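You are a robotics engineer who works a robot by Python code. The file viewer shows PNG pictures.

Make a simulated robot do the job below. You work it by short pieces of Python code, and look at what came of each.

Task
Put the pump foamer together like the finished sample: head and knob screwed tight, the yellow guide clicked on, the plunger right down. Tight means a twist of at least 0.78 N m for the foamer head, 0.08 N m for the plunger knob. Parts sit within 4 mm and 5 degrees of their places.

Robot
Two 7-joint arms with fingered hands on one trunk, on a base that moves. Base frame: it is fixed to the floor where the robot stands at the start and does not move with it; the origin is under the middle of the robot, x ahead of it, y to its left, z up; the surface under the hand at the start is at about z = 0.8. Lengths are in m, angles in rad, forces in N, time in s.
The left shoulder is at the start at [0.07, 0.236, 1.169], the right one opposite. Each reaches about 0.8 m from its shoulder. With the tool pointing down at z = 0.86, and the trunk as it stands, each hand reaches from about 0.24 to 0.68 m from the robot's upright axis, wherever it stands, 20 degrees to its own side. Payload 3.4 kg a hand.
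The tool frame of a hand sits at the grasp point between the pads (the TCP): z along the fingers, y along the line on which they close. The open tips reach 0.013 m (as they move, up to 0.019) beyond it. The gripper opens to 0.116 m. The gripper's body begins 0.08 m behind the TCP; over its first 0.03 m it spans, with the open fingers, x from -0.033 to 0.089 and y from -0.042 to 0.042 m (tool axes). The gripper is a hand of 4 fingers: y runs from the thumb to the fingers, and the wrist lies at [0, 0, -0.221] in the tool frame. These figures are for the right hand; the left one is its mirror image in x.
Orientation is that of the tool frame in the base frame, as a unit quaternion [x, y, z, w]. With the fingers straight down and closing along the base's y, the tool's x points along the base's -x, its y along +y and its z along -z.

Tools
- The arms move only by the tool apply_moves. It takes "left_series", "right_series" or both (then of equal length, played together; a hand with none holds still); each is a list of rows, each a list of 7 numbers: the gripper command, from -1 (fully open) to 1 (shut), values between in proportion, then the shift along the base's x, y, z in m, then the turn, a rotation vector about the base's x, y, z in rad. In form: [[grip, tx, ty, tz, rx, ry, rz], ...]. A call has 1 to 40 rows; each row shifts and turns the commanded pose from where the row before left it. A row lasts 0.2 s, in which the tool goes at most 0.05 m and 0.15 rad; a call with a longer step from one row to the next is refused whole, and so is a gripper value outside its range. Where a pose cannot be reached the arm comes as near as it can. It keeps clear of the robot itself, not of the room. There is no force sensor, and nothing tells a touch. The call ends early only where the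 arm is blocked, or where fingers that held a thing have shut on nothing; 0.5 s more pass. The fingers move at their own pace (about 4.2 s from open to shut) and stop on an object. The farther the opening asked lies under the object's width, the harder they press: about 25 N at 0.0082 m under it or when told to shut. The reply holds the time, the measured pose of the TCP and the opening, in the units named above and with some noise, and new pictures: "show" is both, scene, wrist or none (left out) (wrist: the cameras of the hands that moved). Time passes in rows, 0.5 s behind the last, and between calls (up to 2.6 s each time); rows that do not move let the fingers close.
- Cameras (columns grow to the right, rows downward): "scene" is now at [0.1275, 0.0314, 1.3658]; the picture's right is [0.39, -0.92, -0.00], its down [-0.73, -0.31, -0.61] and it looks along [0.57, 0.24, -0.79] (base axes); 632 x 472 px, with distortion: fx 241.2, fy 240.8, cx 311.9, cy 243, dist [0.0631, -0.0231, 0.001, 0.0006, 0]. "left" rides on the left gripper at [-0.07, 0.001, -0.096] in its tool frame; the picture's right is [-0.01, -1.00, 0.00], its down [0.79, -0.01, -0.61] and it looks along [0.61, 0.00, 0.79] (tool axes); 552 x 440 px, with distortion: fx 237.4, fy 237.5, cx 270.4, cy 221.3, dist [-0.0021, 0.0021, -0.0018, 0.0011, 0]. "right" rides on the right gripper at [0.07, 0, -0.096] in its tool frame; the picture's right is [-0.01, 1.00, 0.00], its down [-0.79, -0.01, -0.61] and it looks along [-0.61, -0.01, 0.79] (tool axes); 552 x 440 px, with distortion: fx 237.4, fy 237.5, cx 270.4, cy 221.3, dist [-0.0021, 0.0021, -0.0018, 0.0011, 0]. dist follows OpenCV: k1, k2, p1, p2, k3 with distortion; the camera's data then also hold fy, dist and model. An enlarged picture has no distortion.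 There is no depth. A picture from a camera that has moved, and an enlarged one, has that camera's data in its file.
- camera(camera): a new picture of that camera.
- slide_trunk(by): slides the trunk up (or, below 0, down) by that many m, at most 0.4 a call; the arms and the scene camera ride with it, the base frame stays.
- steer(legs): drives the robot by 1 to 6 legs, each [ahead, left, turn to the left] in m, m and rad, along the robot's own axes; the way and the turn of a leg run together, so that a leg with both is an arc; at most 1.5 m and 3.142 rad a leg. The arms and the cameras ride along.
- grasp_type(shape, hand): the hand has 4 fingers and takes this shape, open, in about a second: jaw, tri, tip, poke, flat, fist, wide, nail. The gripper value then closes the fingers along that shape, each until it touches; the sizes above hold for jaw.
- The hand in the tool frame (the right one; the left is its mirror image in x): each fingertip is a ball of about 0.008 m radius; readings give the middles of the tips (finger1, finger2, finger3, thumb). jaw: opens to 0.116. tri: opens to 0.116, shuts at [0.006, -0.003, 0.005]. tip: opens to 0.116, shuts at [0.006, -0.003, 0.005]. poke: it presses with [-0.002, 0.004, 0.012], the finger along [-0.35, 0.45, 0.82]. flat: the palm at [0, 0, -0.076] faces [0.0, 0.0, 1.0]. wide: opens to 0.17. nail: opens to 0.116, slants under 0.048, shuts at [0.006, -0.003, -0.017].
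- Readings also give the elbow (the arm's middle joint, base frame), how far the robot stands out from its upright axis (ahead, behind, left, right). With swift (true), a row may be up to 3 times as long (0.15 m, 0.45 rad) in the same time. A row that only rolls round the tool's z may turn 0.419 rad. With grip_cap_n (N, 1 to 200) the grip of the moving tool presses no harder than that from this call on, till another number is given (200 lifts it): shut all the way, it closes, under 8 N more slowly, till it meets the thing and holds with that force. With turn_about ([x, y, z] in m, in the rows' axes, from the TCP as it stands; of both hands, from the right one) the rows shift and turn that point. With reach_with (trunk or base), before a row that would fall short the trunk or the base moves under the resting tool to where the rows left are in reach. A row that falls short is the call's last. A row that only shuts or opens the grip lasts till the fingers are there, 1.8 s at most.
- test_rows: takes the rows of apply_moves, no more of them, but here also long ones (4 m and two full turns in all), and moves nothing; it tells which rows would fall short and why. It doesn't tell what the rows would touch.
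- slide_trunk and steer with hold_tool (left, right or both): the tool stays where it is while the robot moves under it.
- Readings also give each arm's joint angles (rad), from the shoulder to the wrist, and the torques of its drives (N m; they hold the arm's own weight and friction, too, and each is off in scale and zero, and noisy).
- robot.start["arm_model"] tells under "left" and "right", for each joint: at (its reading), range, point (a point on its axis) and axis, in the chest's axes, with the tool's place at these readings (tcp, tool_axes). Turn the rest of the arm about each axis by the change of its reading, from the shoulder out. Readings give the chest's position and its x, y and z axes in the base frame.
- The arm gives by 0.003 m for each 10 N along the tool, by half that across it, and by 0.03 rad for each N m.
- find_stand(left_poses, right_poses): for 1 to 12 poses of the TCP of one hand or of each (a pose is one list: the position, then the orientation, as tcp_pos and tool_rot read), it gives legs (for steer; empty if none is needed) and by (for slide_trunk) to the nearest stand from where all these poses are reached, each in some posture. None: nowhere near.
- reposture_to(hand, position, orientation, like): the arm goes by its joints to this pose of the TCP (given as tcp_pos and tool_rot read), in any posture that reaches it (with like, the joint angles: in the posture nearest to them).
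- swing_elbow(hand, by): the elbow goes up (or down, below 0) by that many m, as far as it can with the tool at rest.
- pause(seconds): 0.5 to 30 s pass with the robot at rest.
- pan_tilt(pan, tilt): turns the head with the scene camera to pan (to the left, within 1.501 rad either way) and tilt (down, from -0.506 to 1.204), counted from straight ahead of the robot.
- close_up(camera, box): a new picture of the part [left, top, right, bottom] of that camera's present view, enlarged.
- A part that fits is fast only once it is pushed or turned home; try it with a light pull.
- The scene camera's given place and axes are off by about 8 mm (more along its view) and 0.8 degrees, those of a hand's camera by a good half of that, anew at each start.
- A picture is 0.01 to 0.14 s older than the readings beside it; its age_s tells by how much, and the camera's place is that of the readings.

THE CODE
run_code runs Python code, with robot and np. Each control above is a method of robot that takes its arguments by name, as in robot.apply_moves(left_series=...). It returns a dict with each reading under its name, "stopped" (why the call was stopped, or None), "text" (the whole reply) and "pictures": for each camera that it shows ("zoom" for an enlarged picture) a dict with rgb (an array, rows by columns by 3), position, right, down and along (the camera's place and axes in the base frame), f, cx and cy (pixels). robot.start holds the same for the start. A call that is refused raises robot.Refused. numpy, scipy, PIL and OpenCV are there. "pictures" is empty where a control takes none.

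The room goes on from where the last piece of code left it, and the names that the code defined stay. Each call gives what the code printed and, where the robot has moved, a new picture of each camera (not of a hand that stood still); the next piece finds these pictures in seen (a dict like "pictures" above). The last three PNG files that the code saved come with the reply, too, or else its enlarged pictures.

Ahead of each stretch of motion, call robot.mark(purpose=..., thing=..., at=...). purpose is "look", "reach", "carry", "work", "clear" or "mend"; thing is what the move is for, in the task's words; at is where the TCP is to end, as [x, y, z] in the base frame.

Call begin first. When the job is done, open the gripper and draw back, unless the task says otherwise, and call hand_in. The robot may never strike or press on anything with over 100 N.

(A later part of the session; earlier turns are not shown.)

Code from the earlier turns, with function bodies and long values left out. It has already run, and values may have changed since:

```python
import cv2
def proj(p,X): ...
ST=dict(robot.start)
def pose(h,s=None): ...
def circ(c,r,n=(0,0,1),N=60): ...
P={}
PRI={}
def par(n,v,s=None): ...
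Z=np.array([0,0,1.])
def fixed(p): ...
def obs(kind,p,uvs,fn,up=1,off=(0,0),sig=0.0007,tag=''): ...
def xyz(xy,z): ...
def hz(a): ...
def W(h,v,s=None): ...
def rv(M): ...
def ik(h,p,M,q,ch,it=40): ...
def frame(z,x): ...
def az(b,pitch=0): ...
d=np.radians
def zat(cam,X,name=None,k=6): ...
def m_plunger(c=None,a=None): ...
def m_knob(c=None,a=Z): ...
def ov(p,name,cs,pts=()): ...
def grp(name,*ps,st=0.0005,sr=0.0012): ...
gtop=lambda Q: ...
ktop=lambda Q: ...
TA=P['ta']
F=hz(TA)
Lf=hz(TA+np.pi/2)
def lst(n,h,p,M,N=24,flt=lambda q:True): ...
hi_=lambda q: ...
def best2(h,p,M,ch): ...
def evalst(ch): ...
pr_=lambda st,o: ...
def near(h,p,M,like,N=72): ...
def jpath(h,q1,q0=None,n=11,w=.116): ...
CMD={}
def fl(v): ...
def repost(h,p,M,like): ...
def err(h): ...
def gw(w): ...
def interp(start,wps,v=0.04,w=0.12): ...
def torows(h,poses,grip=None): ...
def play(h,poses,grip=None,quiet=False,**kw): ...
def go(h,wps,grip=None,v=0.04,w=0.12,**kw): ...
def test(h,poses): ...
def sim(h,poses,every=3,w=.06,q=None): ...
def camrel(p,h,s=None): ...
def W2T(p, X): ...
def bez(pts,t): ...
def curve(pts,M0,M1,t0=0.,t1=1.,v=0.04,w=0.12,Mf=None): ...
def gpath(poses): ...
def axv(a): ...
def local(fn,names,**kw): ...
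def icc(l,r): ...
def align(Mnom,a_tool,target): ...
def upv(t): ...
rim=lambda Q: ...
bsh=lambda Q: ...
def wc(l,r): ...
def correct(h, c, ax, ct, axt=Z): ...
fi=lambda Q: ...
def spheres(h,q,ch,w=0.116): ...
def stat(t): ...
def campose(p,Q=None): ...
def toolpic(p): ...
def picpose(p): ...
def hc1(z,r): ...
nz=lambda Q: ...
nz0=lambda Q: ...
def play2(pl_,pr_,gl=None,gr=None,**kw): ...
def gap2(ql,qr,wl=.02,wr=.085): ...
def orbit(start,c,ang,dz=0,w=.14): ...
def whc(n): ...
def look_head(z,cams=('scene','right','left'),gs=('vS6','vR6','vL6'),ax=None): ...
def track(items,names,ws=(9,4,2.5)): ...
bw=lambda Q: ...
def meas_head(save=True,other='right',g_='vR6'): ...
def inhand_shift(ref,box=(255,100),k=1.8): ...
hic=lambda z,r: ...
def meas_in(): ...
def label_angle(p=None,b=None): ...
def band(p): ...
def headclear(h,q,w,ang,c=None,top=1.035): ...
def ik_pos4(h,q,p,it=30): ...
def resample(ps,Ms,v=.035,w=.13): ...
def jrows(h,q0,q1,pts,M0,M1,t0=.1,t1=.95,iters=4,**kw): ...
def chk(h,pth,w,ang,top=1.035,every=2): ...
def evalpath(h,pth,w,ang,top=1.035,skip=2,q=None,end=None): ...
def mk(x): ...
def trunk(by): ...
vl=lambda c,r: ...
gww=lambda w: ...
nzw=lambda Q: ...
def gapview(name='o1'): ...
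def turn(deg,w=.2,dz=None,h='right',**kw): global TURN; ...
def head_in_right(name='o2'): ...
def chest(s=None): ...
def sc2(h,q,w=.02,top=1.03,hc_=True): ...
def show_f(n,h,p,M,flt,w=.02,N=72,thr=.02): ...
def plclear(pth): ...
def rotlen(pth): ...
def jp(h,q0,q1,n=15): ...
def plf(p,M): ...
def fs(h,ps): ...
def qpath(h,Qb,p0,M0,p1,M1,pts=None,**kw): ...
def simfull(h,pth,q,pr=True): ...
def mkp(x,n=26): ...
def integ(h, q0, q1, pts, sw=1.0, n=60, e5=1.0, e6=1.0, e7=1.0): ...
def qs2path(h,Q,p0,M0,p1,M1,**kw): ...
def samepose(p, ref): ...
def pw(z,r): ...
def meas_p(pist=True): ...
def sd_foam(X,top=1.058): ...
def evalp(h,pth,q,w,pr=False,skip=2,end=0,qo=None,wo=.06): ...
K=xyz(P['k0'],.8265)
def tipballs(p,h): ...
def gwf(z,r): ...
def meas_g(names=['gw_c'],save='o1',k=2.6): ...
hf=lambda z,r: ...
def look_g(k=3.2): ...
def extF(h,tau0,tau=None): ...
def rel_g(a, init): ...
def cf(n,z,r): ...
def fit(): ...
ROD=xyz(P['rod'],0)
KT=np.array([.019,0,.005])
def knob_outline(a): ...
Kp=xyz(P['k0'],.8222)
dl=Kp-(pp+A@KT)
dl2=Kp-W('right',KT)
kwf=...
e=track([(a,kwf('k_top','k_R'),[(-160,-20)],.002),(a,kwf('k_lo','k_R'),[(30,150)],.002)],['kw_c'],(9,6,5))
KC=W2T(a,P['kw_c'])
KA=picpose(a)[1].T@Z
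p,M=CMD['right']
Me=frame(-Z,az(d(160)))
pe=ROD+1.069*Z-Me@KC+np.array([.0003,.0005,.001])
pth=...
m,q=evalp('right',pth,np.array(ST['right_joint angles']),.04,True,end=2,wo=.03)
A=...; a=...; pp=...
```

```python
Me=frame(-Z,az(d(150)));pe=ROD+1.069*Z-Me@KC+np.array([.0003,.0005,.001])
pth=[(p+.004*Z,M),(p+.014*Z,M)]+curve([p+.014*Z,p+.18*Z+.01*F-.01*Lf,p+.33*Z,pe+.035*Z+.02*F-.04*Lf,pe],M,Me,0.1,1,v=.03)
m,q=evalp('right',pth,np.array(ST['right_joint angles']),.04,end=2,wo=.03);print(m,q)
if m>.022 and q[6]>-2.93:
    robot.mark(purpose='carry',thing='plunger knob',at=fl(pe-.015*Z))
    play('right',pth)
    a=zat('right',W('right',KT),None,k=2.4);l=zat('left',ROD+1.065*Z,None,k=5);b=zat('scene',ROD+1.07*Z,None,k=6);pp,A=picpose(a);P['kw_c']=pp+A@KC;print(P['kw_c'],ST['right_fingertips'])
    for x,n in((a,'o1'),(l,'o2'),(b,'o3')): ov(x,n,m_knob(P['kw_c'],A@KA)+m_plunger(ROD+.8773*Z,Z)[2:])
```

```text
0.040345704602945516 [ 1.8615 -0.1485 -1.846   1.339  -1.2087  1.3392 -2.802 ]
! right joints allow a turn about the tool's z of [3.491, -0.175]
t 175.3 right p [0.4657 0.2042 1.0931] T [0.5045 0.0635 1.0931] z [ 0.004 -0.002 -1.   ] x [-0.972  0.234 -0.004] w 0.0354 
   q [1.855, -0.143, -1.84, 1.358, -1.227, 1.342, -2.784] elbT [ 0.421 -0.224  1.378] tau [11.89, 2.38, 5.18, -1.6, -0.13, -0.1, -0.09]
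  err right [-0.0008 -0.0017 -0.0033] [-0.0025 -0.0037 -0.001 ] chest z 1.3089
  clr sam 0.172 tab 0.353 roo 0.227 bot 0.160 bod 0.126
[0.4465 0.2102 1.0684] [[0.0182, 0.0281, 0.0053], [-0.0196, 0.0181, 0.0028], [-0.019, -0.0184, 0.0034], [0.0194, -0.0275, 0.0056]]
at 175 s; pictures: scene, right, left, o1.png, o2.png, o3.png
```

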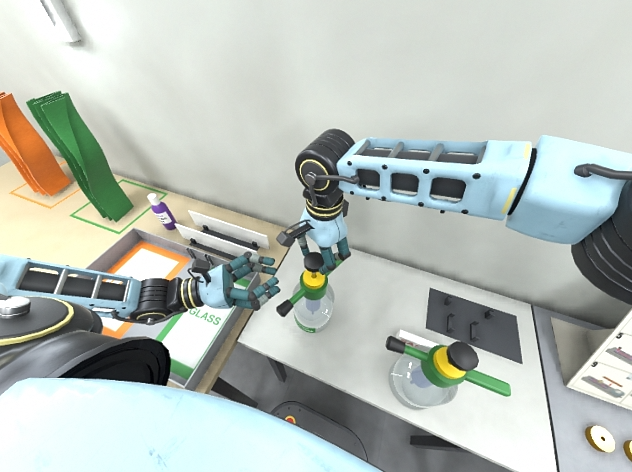

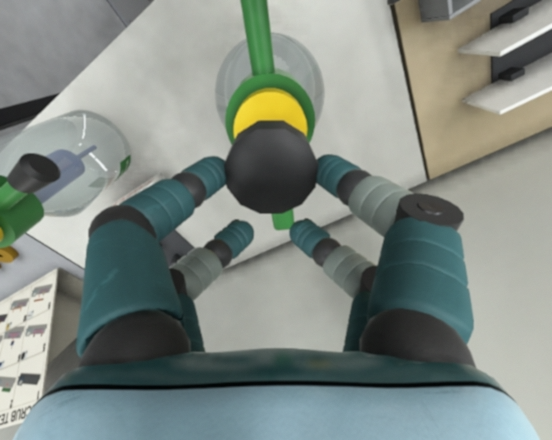

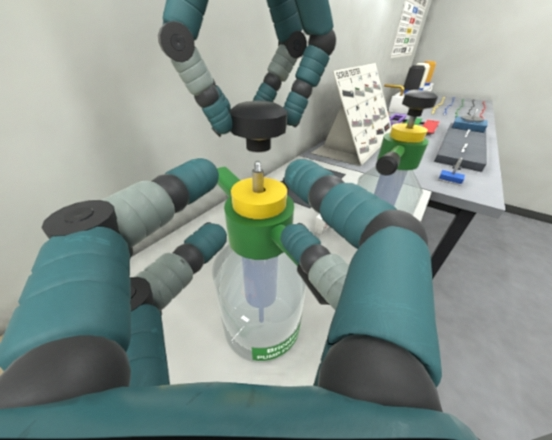

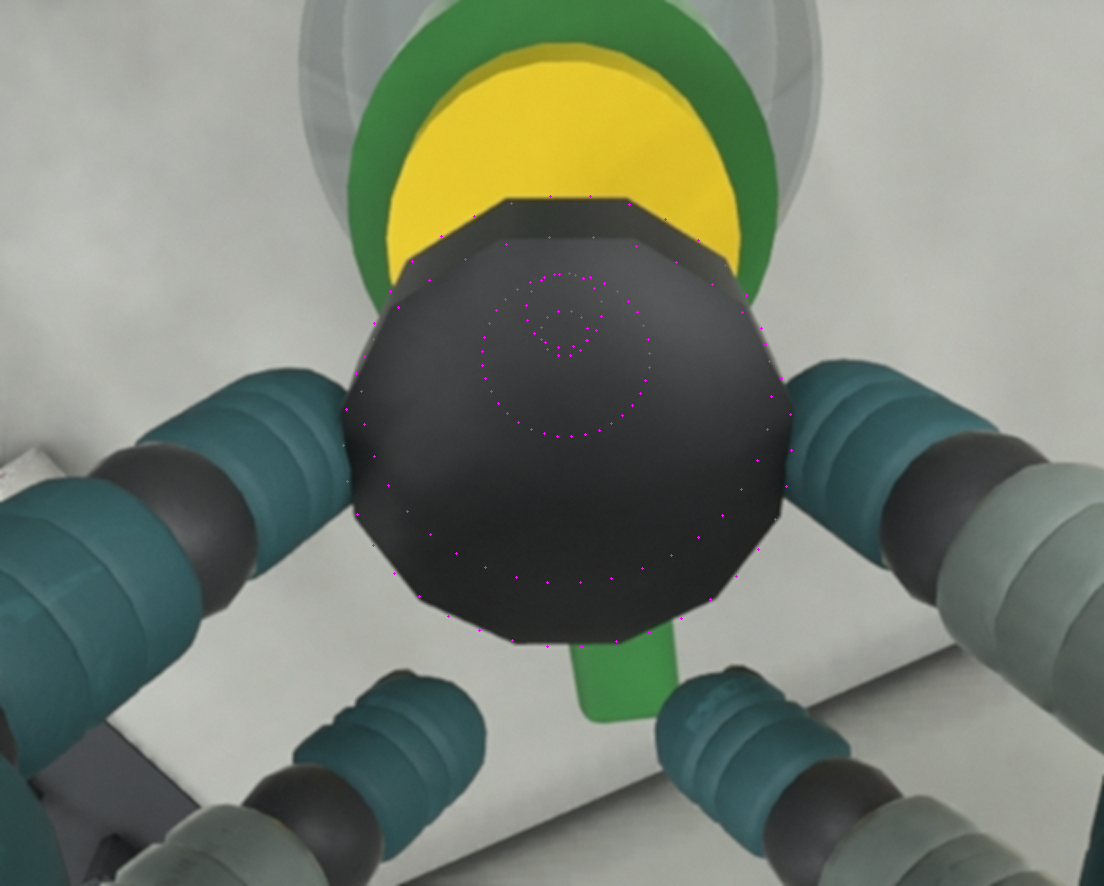

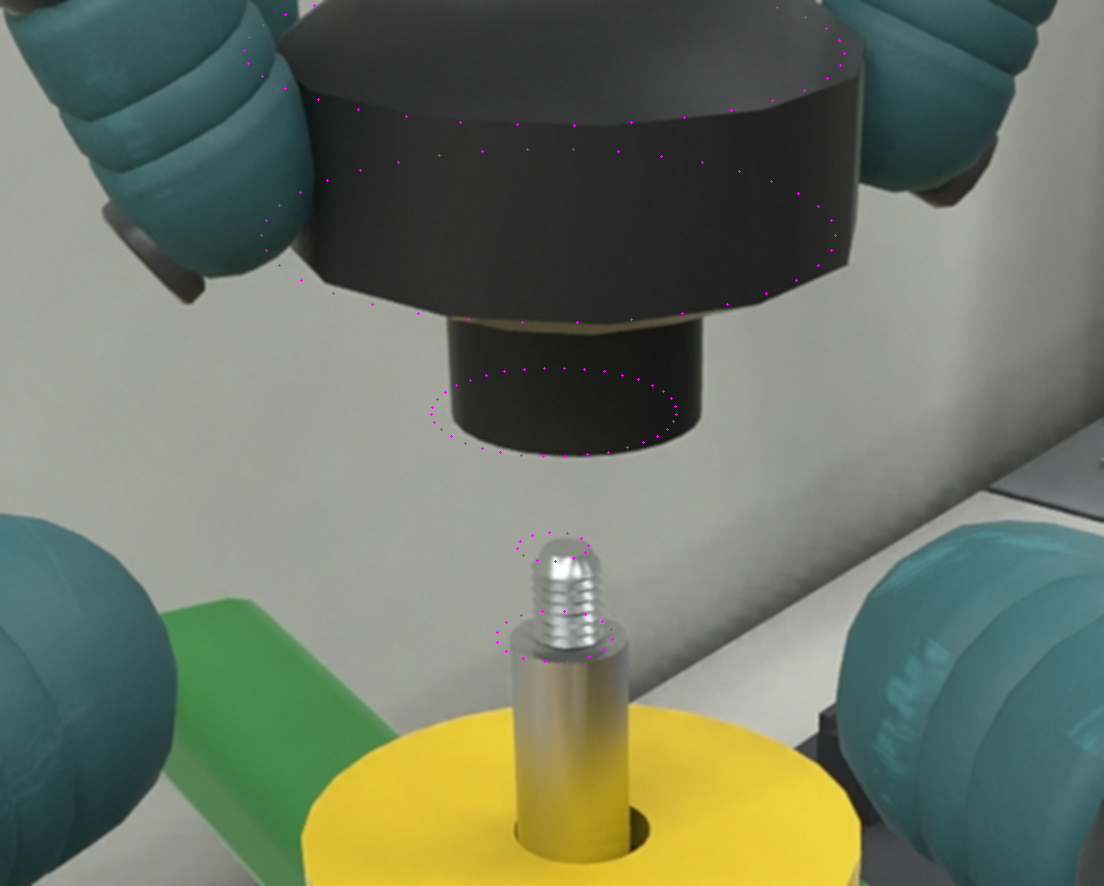

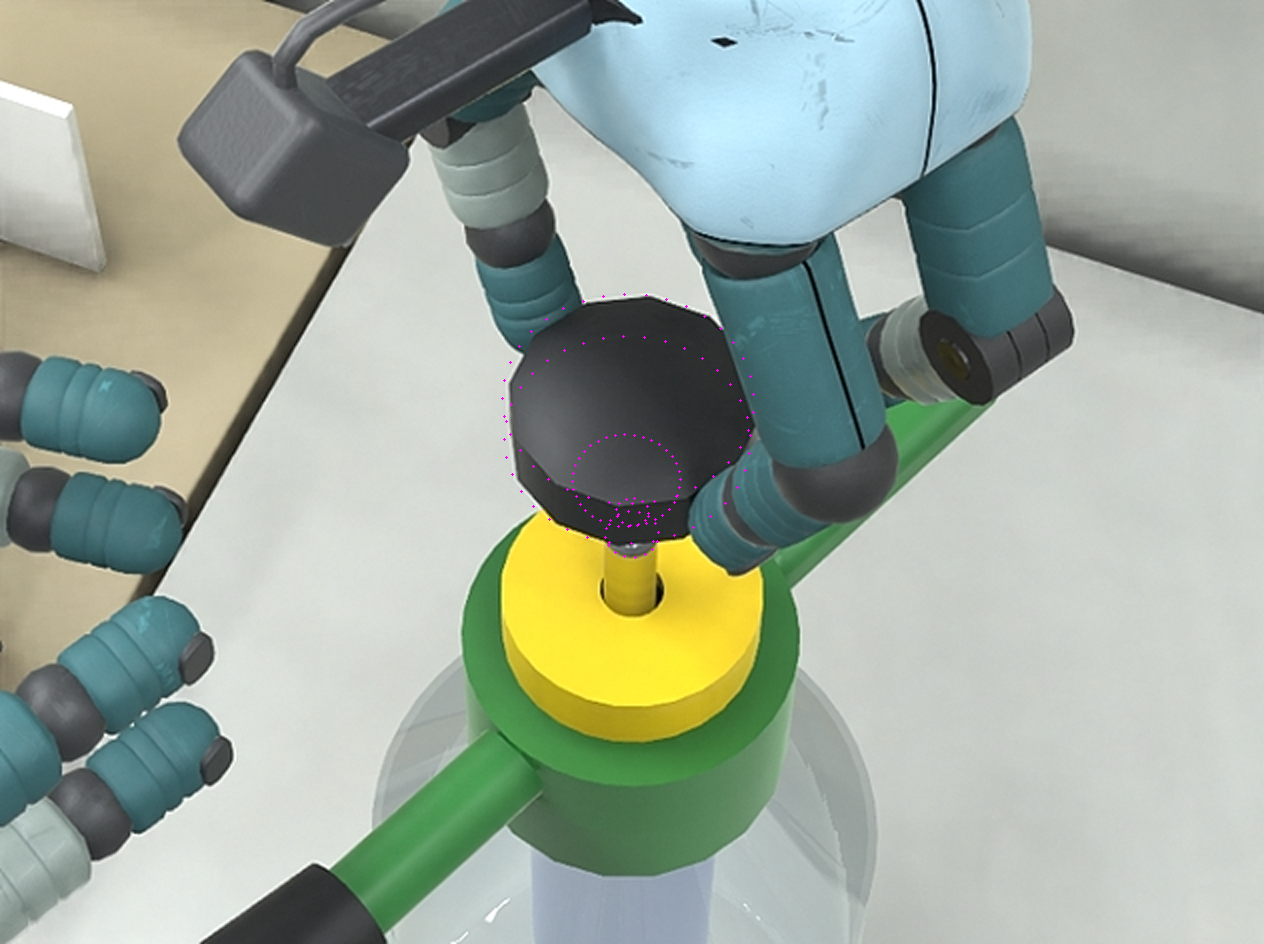

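```python
grp('vR11',a,st=.0015,sr=.002);grp('vL11',l,st=.0015,sr=.002);grp('vS11',b,st=.001);P['k_rh']=.01
par('kw_a',TA+d(150),.1);par('k_Rv',.022,.001)
def kvx(i,z): return lambda Q:Q['kw_c']+align(np.eye(3),Z,upv(Q['kw_t']))@(Q['k_Rv']*hz(Q['kw_a']+d(15+30*i))+Q[z]*Z)
def kobs(p,uvs,z,sig=.001):
    C=np.array([kvx(i,z)(P) for i in range(12)]);U=proj(fixed(p),C)*2
    for uv in uvs: obs('pt',p,[uv],kvx(int(np.argmin(np.linalg.norm(U-uv,axis=1))),z),2,sig=sig,tag=str(uv))
rodf=lambda z,r:(lambda Q:(xyz(Q['rod'],Q['Fc'][2]+Q['Fsh']+z),Z,r))
def fit():
    kobs(a,[(506,198),(628,198),(408,260),(725,259)],'k_lo');kobs(a,[(500,240),(634,238),(514,644),(621,643),(419,599),(716,599),(354,516),(781,515)],'k_top')
    kobs(b,[(647,296),(509,383),(516,443),(559,488),(622,506),(686,494)],'k_top',.0007);kobs(b,[(519,478),(561,524),(622,543),(683,532)],'k_lo',.0007)
    kobs(l,[(325,283),(760,304),(848,264)],'k_lo');kobs(l,[(766,108),(860,73)],'k_top')
    obs('circ',l,[(452,412),(701,412),(577,457),(500,448),(650,448)],kwf(None,'k_rh'),2,sig=.0005,tag='hub')
    obs('pt',l,[(566,548)],lambda Q:rodf(.008,0)(Q)[0],2,sig=.0005);obs('circ',l,[(510,638),(627,638),(569,662)],rodf(0,.005),2,sig=.0005)
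    obs('circ',l,[(302,842),(861,836),(490,709),(660,708)],cf('F','gt',.02495),2,sig=.0007)
    obs('circ',b,[(501,592),(763,592),(632,706),(540,672),(725,672)],cf('F','gt',.02495),2,sig=.0005);obs('circ',b,[(461,632),(800,632),(631,786)],cf('F',None,.0329),2,sig=.0005)
    obs('cyl',b,[(604,570),(657,570)],rodf(0,.005),2,sig=.0005)
    obs('circ',a,[(386,238),(741,238),(562,60)],cf('F','gt',.02495),2,sig=.001);obs('circ',a,[(348,195),(778,195),(381,312),(748,308)],cf('F',None,.0329),2,sig=.001)
ob=local(fit,['kw_c','kw_t','kw_a','k_Rv','k_top','k_lo','rod']+[g_+s_ for g_ in('vR11','vL11','vS11') for s_ in('_t','_r')])
print('off',P['kw_c']-rodf(.008,0)(P)[0],W2T(a,P['kw_c']))
```

```text
kw_c [0.4472 0.2091 1.0681] +- [0.0002 0.0001 0.0001]
kw_t [-0.0092  0.0018] +- [0.0054 0.0042]
kw_a 2.8991 +- [0.0027]
k_Rv 0.022 +- [0.0001]
k_top 0.0273 +- [0.0002]
k_lo 0.0143 +- [0.0001]
rod [0.448  0.2098] +- [0.0002 0.0001]
vR11_t [ 0.0007 -0.0012 -0.0006] +- [0.0003 0.0003 0.0004]
vR11_r [-0.0004 -0.0008  0.0019] +- [0.0015 0.0017 0.0022]
vL11_t [ 0.0013  0.0006 -0.0004] +- [0.0005 0.0005 0.0004]
vL11_r [-0.0004 -0.0006  0.0002] +- [0.0018 0.0017 0.0019]
vS11_t [-0.0002  0.0001  0.    ] +- [0.0006 0.0006 0.0008]
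vS11_r [ 0.0002  0.0002 -0.0005] +- [0.001  0.001  0.0012]
rms 0.7327527754923624 bad: []
off [-0.0008 -0.0007  0.0118] [ 0.0189 -0.0001  0.0262]
at 175 s; pictures: none, as the robot has not moved
```

```python
KC=W2T(a,P['kw_c']);p,M=CMD['right'];dl=np.array([.0008,.0007,0])
play('right',[(p+dl-z*Z,M) for z in(.003,.007,.0095,.0105)])
def anchor(p,name,items,ws=(12,5,3)):
    par(name+'_t',[0,0,0],.002);par(name+'_r',[0,0,0],.0015);p['grp']=name
    return track([(p,)+it for it in items],[name+'_t',name+'_r'],ws)
def meas_k(right=True,k=4.2):
    l=zat('left',ROD+1.048*Z,None,k=k)
    e=[anchor(l,'vLa',[(cf('F','gt',.0249),[(-180,60),(120,180)],.0007),(cf('F','gb',.0249),[(-160,-20)],.0007)])]
    a=zat('right',W('right',KT+[.01,0,0]),None,k=2.2)
    e+=[anchor(a,'vRa',[(cf('F','gb',.0249),[(40,140)],.001),(cf('F',None,.0329),[(-10,190)],.001)])]
    pp,A=picpose(a);kr=pp+A@KC;P['kw_c']=kr.copy();PRI['kw_c']=(kr.copy(),np.array([.0005,.0005,.002]));v=A@KA;P['kw_t']=v[:2]/v[2]
    e+=[track([(l,kwf(None,'k_rh'),[(-180,-125),(-55,0)],.0005)],['kw_c'],(8,4,3))]
    print(e,'by right cam',kr-rodf(0,0)(P)[0],'with left',P['kw_c']-rodf(0,0)(P)[0],'(hub bottom - shoulder)')
    ov(l,'o2',m_knob(P['kw_c'],upv(P['kw_t']))[:1]+[circ(rodf(0,0)(P)[0],.005,Z,16),circ(cf('F','gt',0)(P)[0],.025,Z,40)]);ov(a,'o1',m_knob(kr,v)[1:]+[circ(P['Fc'],.033,Z,40)])
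    return a,l
a,l=meas_k();TR0=np.array(ST['right_joint torques'])
```

```text
! right joints allow a turn about the tool's z of [3.491, -0.175]
t 176.7 right p [0.4658 0.2074 1.0833] T [0.5055 0.0665 1.0833] z [ 0.002 -0.002 -1.   ] x [-0.972  0.234 -0.002] w 0.0354 
   q [1.834, -0.15, -1.854, 1.347, -1.241, 1.326, -2.786] elbT [ 0.426 -0.223  1.374] tau [11.87, 2.8, 5.05, -1.14, -0.02, -0.04, -0.09]
  err right [-0.0015  0.0008 -0.0026] [-0.0022 -0.0018 -0.001 ] chest z 1.3098
  clr sam 0.169 tab 0.343 roo 0.226 bot 0.150 bod 0.127
[0.9, 0.47, 0.37] by right cam [0.0004 0.0009 0.0085] with left [0.0007 0.0009 0.0087] (hub bottom - shoulder)
at 177 s; pictures: scene, right, left, o2.png, o1.png
```

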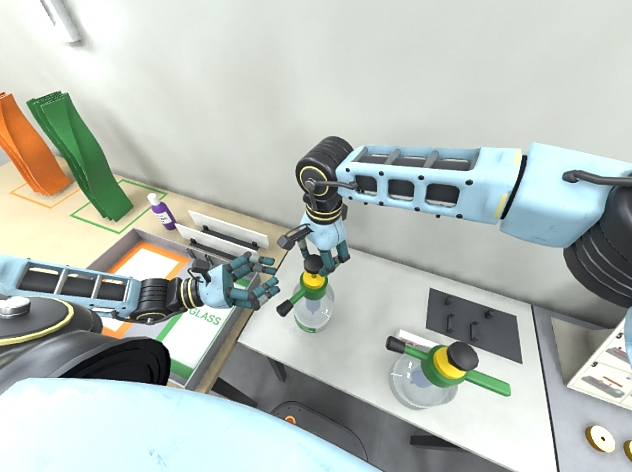

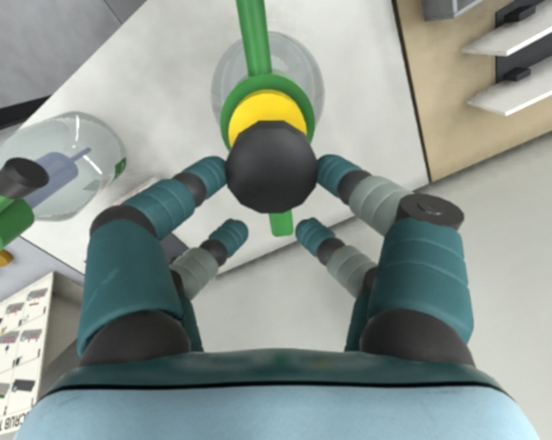

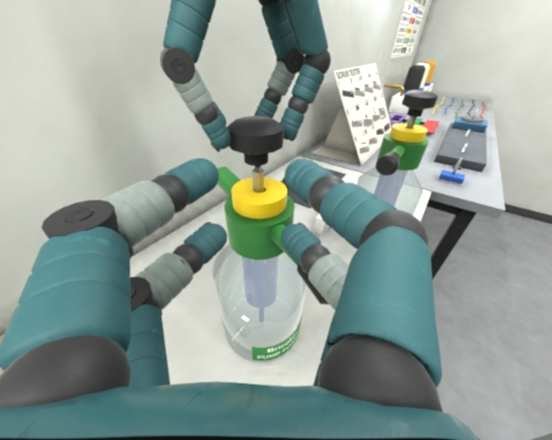

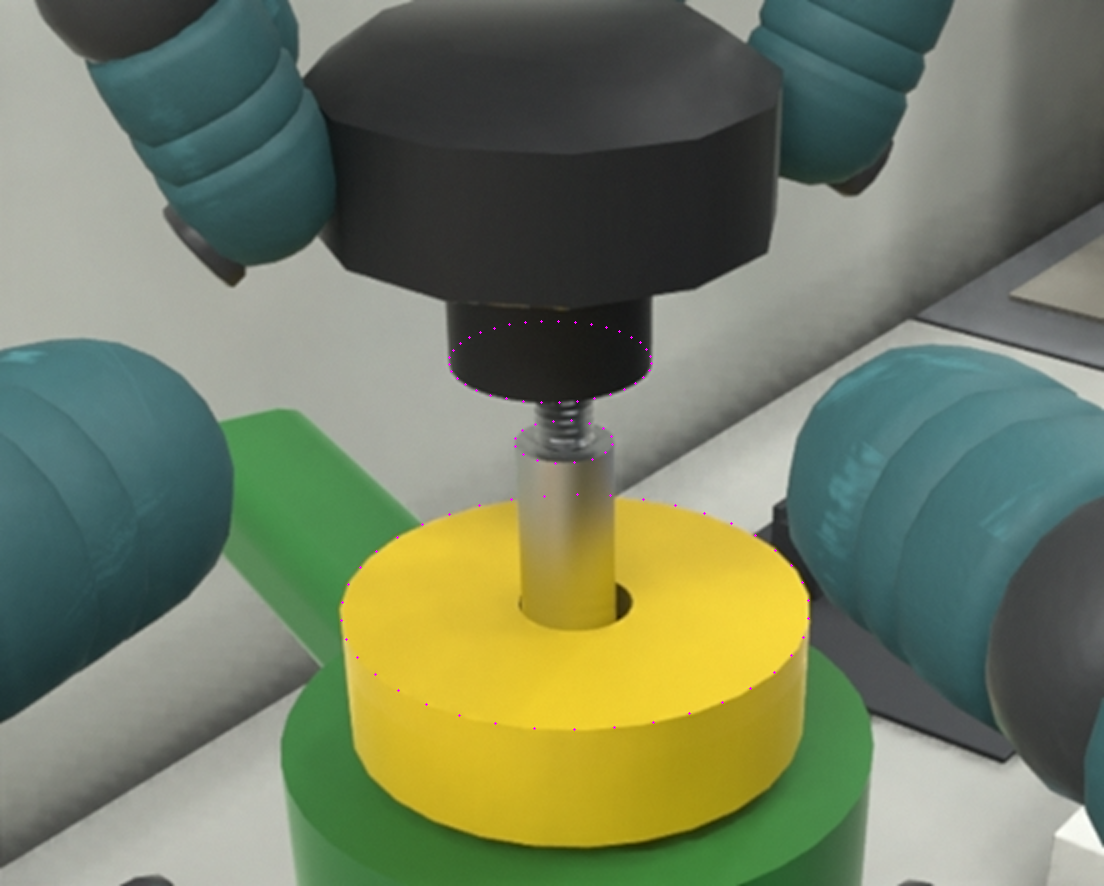

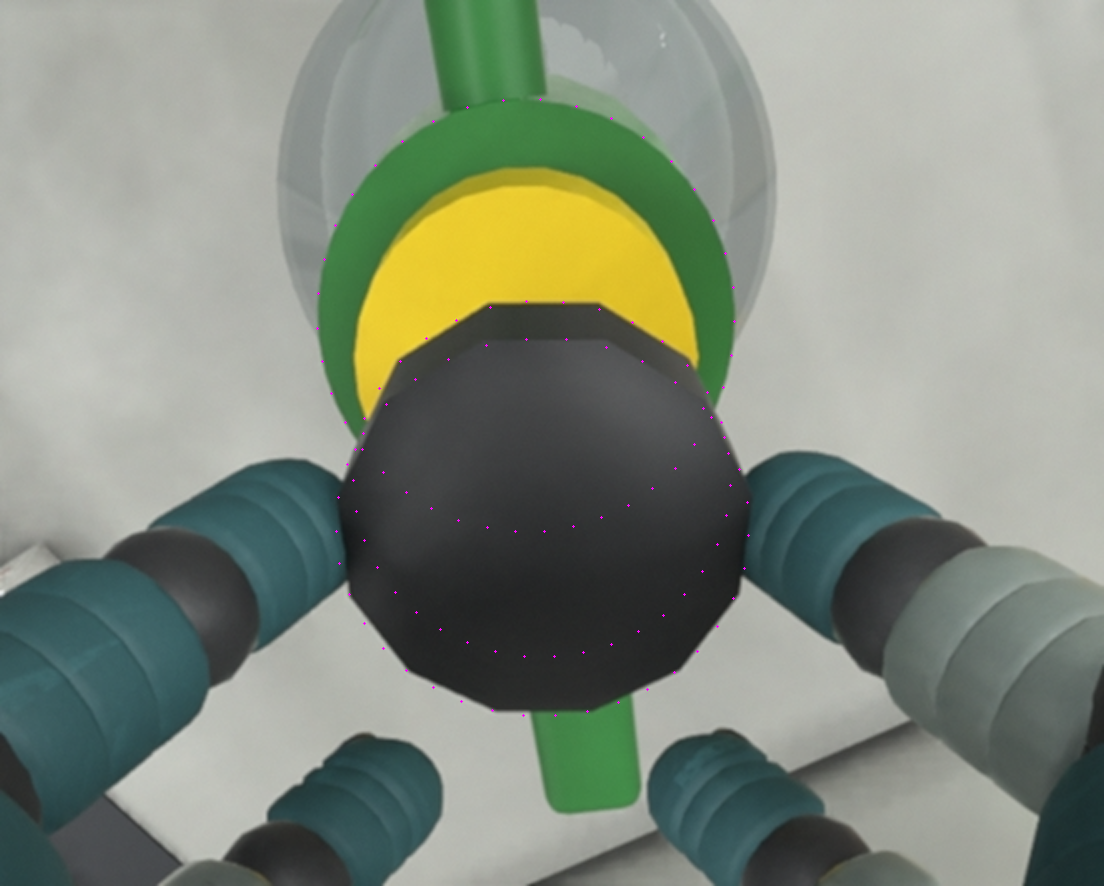

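```python
p,M=CMD['right'];dl=np.array([-.0008,-.0011,0])
play('right',[(p+dl-z*Z,M) for z in(0.0001,.0005,.0013,.0023,.0033,.004)])
a,l=meas_k();print(extF('right',TR0))
```

```text
! right joints allow a turn about the tool's z of [3.491, -0.175]
t 178.5 right p [0.4672 0.2051 1.0792] T [0.5062 0.0639 1.0792] z [ 0.004 -0.002 -1.   ] x [-0.972  0.234 -0.004] w 0.0352 
   q [1.829, -0.148, -1.861, 1.354, -1.246, 1.318, -2.784] elbT [ 0.426 -0.226  1.37 ] tau [11.97, 2.26, 5.23, -1.6, -0.1, -0.01, -0.11]
  err right [ 0.0007 -0.0004 -0.0027] [-0.0025 -0.0037 -0.001 ] chest z 1.3098
  clr sam 0.166 tab 0.339 roo 0.227 bot 0.146 bod 0.128
[1.03, 0.46, 0.31] by right cam [ 0.0006 -0.0003  0.0042] with left [ 0.0007 -0.0003  0.0041] (hub bottom - shoulder)
[0.1735 0.1179 0.2762]
at 179 s; pictures: scene, right, o2.png, o1.png
```

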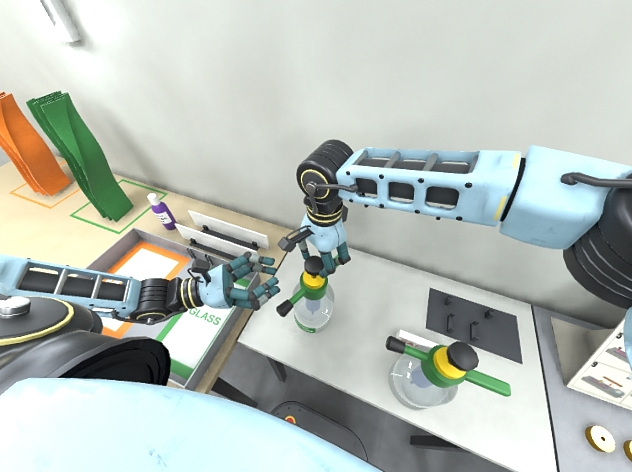

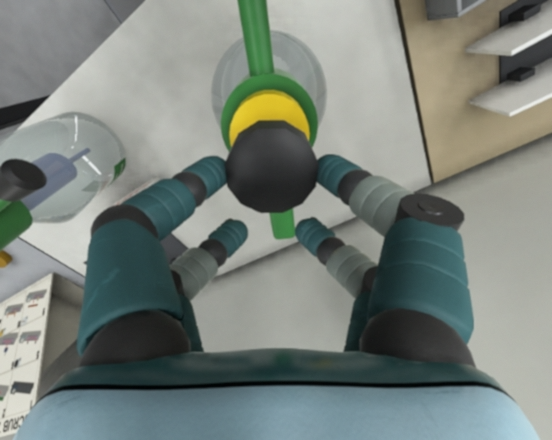

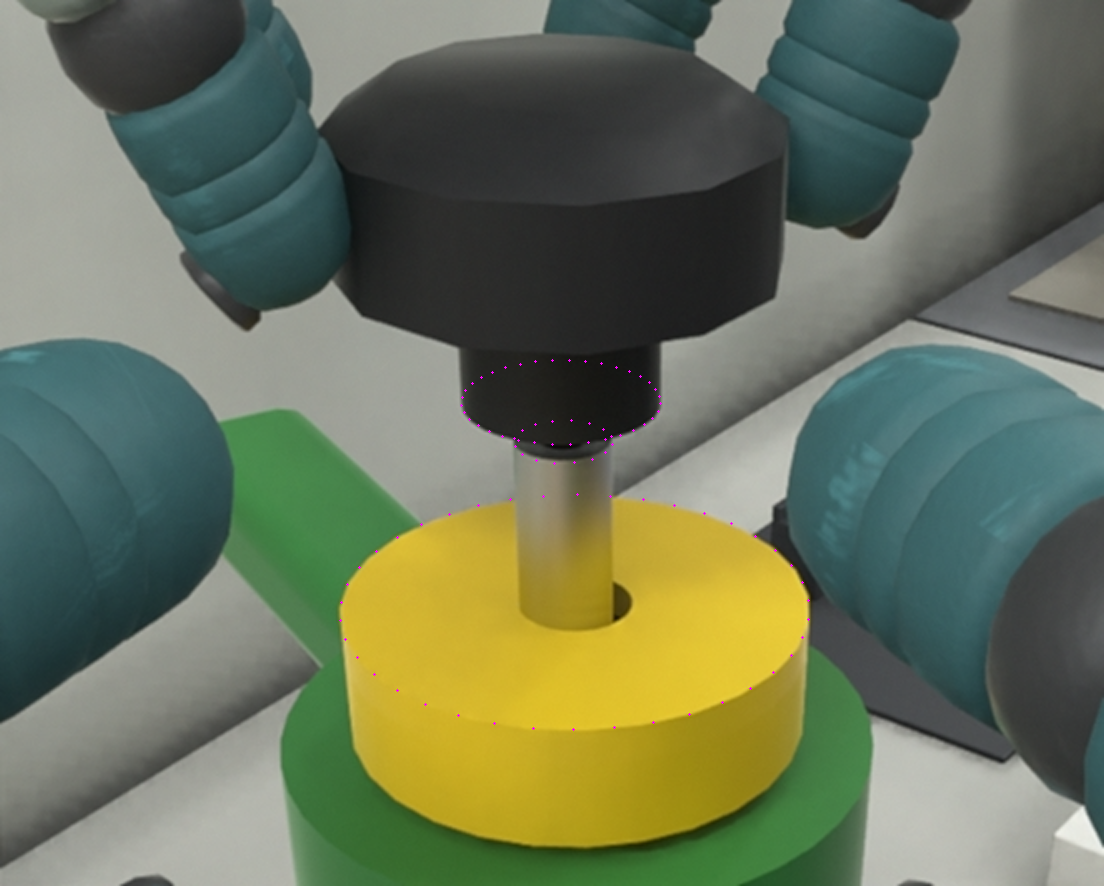

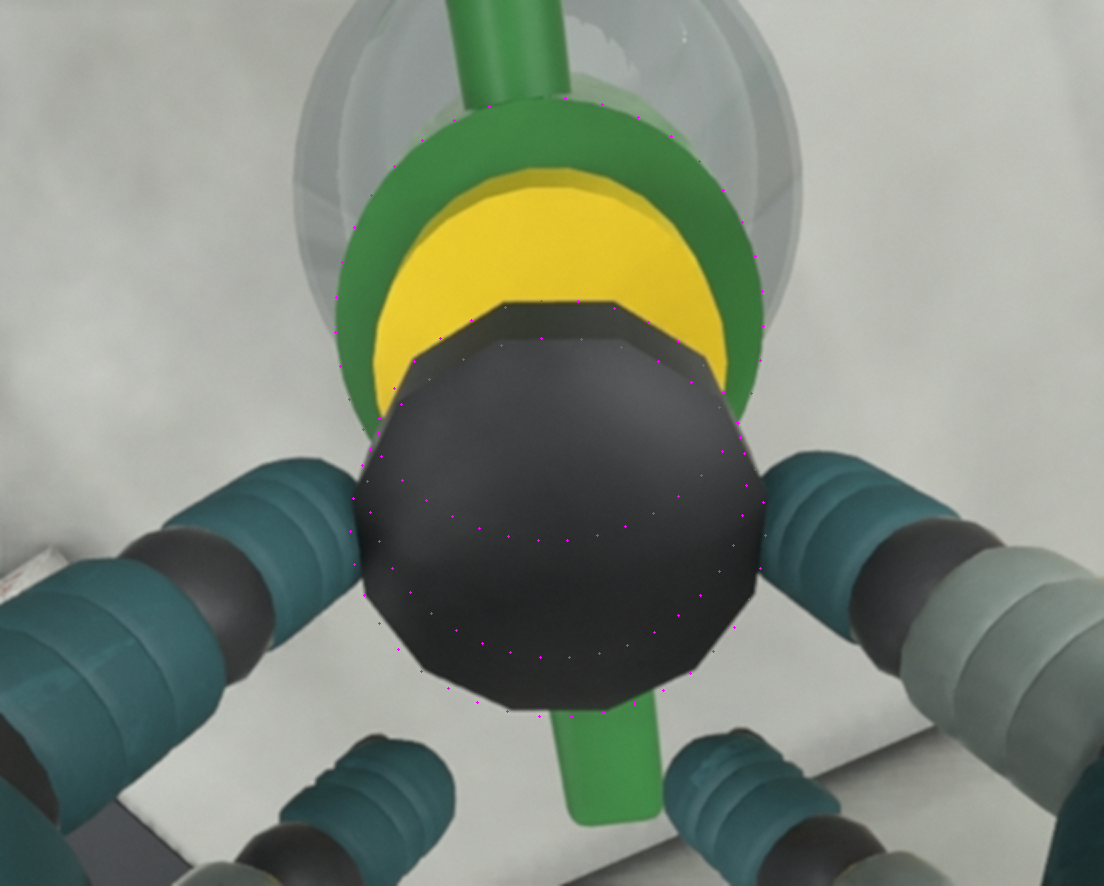

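```python
TR0=(TR0+np.array(ST['right_joint torques']))/2
p,M=CMD['right'];dl=np.array([-.0009,-.0002,0])
play('right',[(p+dl*s_-z*Z,M) for s_,z in((.5,.0008),(1,.0016),(1,.0024),(1,.003))])
a,l=meas_k();print(extF('right',TR0))
```

```text
! right joints allow a turn about the tool's z of [3.491, -0.175]
t 179.9 right p [0.4654 0.2054 1.0777] T [0.5046 0.0647 1.0777] z [-0.    -0.002 -1.   ] x [-0.972  0.236 -0.   ] w 0.0361 
   q [1.824, -0.148, -1.862, 1.353, -1.248, 1.316, -2.784] elbT [ 0.425 -0.228  1.368] tau [10.74, 1.75, 3.93, -1.17, -0.14, -0.02, -0.11]
  err right [-0.0002  0.0001 -0.0012] [-0.002   0.0002 -0.003 ] chest z 1.3099
  clr sam 0.165 tab 0.337 roo 0.227 bot 0.144 bod 0.128
[0.91, 0.47, 0.52] by right cam [-0.0001 -0.0001  0.0028] with left [ 0.0002 -0.0001  0.004 ] (hub bottom - shoulder)
[ 0.2179  0.1331 -4.0562]
at 180 s; pictures: scene, left, o2.png, o1.png
```

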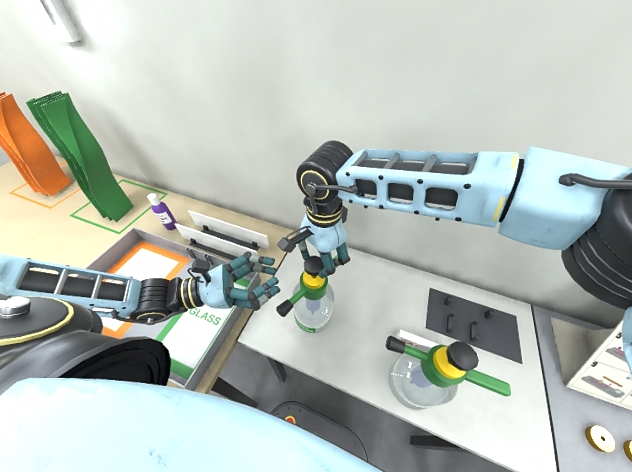

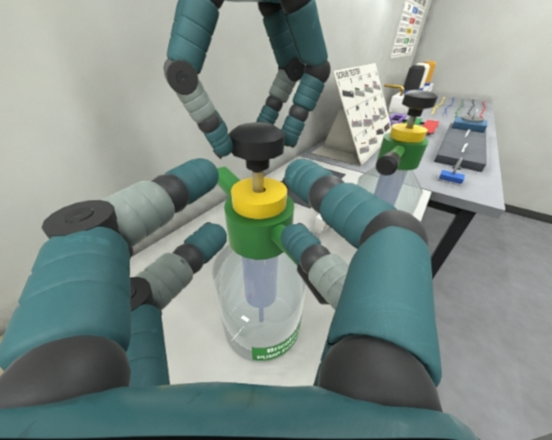

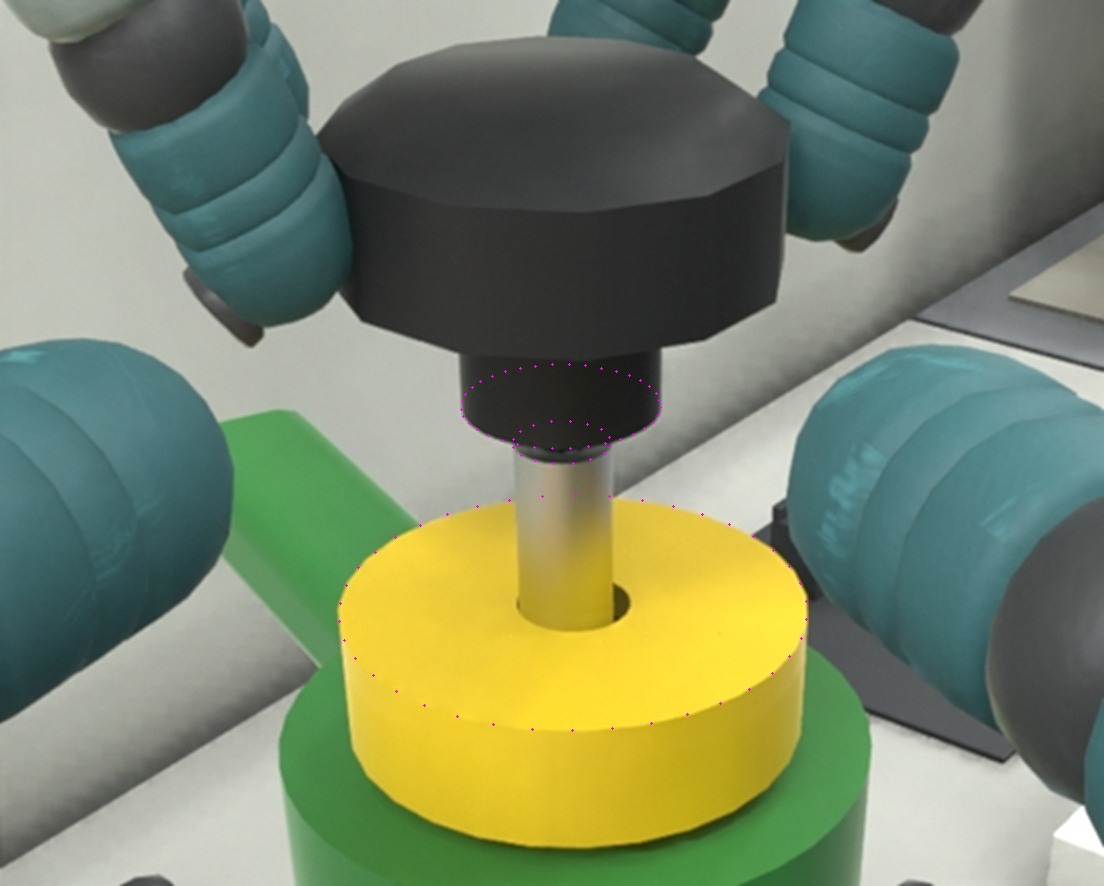

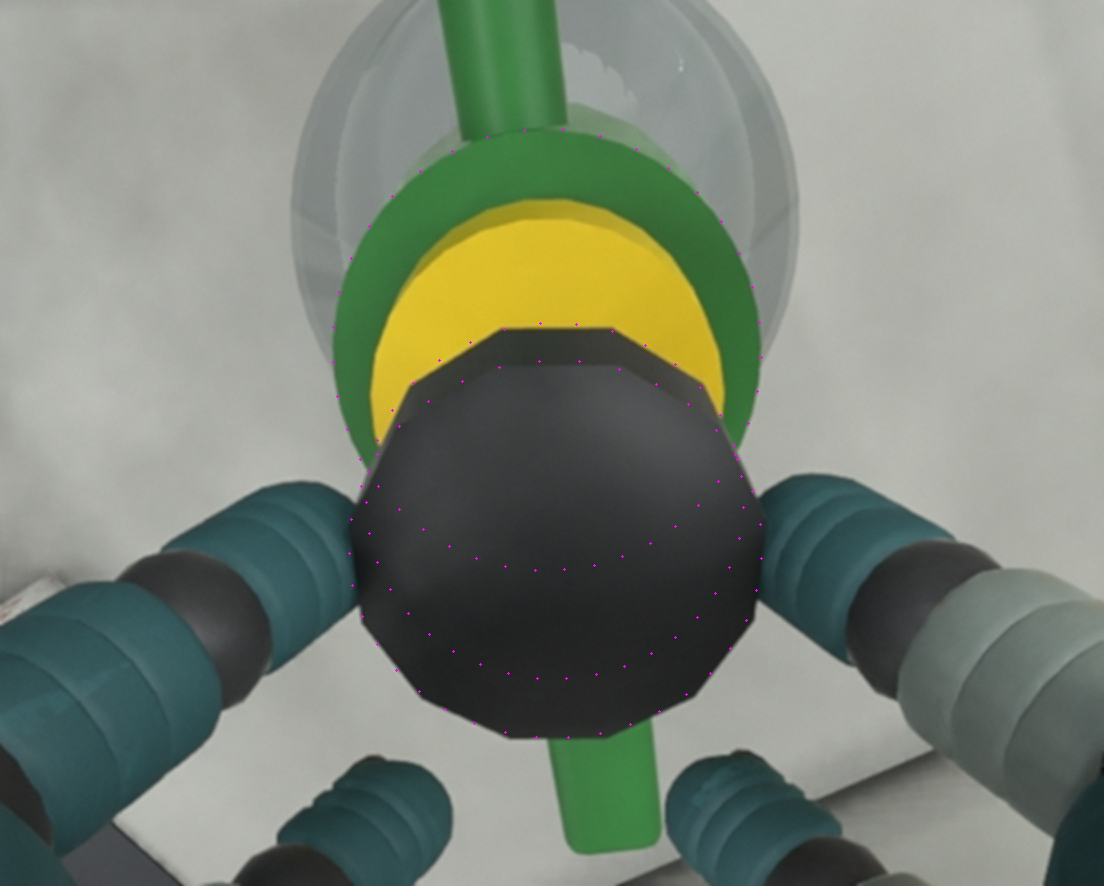

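```python
KTURN=0
def kpath(deg,dz,w=.145):
    p,M=CMD['right'];return orbit((p,M),p+M@KC,-d(deg),dz,w=w)
pth=kpath(315,-.0017);q=np.array(ST['right_joint angles']);ql=np.array(ST['left_joint angles'])
for k,(pp,MM) in enumerate(pth):
    q,e=ik('right',pp,MM,q,chest())
    if k%4==1 or k==len(pth)-1: print(k,np.round(q,2),'gap %.3f'%gap2(ql,q,.03,.05))
test('right',pth)
def kturn(deg,dz,w=.145,grip=None,**kw):
    global KTURN
    r=play('right',kpath(deg,dz,w),grip,quiet=True,**kw);KTURN+=deg;a_,A=pose('right')
    print('turn',KTURN,'q7',ST['right_joint angles'][6],'tau',ST['right_joint torques'],'lag',np.round(rv(A@CMD['right'][1].T),4),'dp',np.round(a_-CMD['right'][0],4),'F',extF('right',TR0),ST['right_fingertips'])
robot.mark(purpose='work',thing='plunger knob',at=fl(pth[-1][0]))
kturn(120,-.0006)
a,l=meas_k()
```

```text
1 [ 1.84 -0.14 -1.88  1.37 -1.22  1.29 -2.5 ] gap 0.069
5 [ 1.9  -0.13 -1.93  1.44 -1.17  1.24 -1.9 ] gap 0.058
9 [ 1.96 -0.15 -1.97  1.47 -1.11  1.19 -1.31] gap 0.038
13 [ 2.03 -0.19 -2.02  1.48 -1.02  1.13 -0.74] gap 0.032
17 [ 2.09 -0.26 -2.07  1.45 -0.92  1.09 -0.19] gap 0.028
21 [ 2.14 -0.33 -2.13  1.39 -0.79  1.05  0.32] gap 0.027
25 [ 2.13 -0.37 -2.15  1.32 -0.75  1.06  0.86] gap 0.030
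29 [ 2.09 -0.37 -2.15  1.27 -0.78  1.1   1.42] gap 0.026
33 [ 2.1  -0.37 -2.18  1.24 -0.75  1.09  1.96] gap 0.027
37 [ 2.14 -0.37 -2.23  1.26 -0.68  1.06  2.49] gap 0.034
every row is in reach
right fingertips at the last pose, as now bent (base frame): [[0.432, 0.233, 1.072], [0.468, 0.247, 1.073], [0.49, 0.211, 1.073], [0.461, 0.186, 1.072]]
! right joints allow a turn about the tool's z of [1.222, -2.443]
turn 120 q7 -0.681 tau [10.88, 5.0, 3.67, -1.69, -0.04, -0.09, -0.07] lag [-0.0016  0.0037 -0.0016] dp [-0.0009  0.0008 -0.0011] F [ 1.2363 -0.1192 -1.5026] [[0.0182, 0.0281, 0.0053], [-0.0193, 0.0205, 0.0036], [-0.019, -0.0203, 0.0028], [0.018, -0.0273, 0.0048]]
[0.95, 0.52, 2.57] by right cam [-0.0016 -0.0015  0.0022] with left [-0.0033 -0.0021  0.0033] (hub bottom - shoulder)
at 184 s; pictures: scene, right, o2.png, o1.png
```

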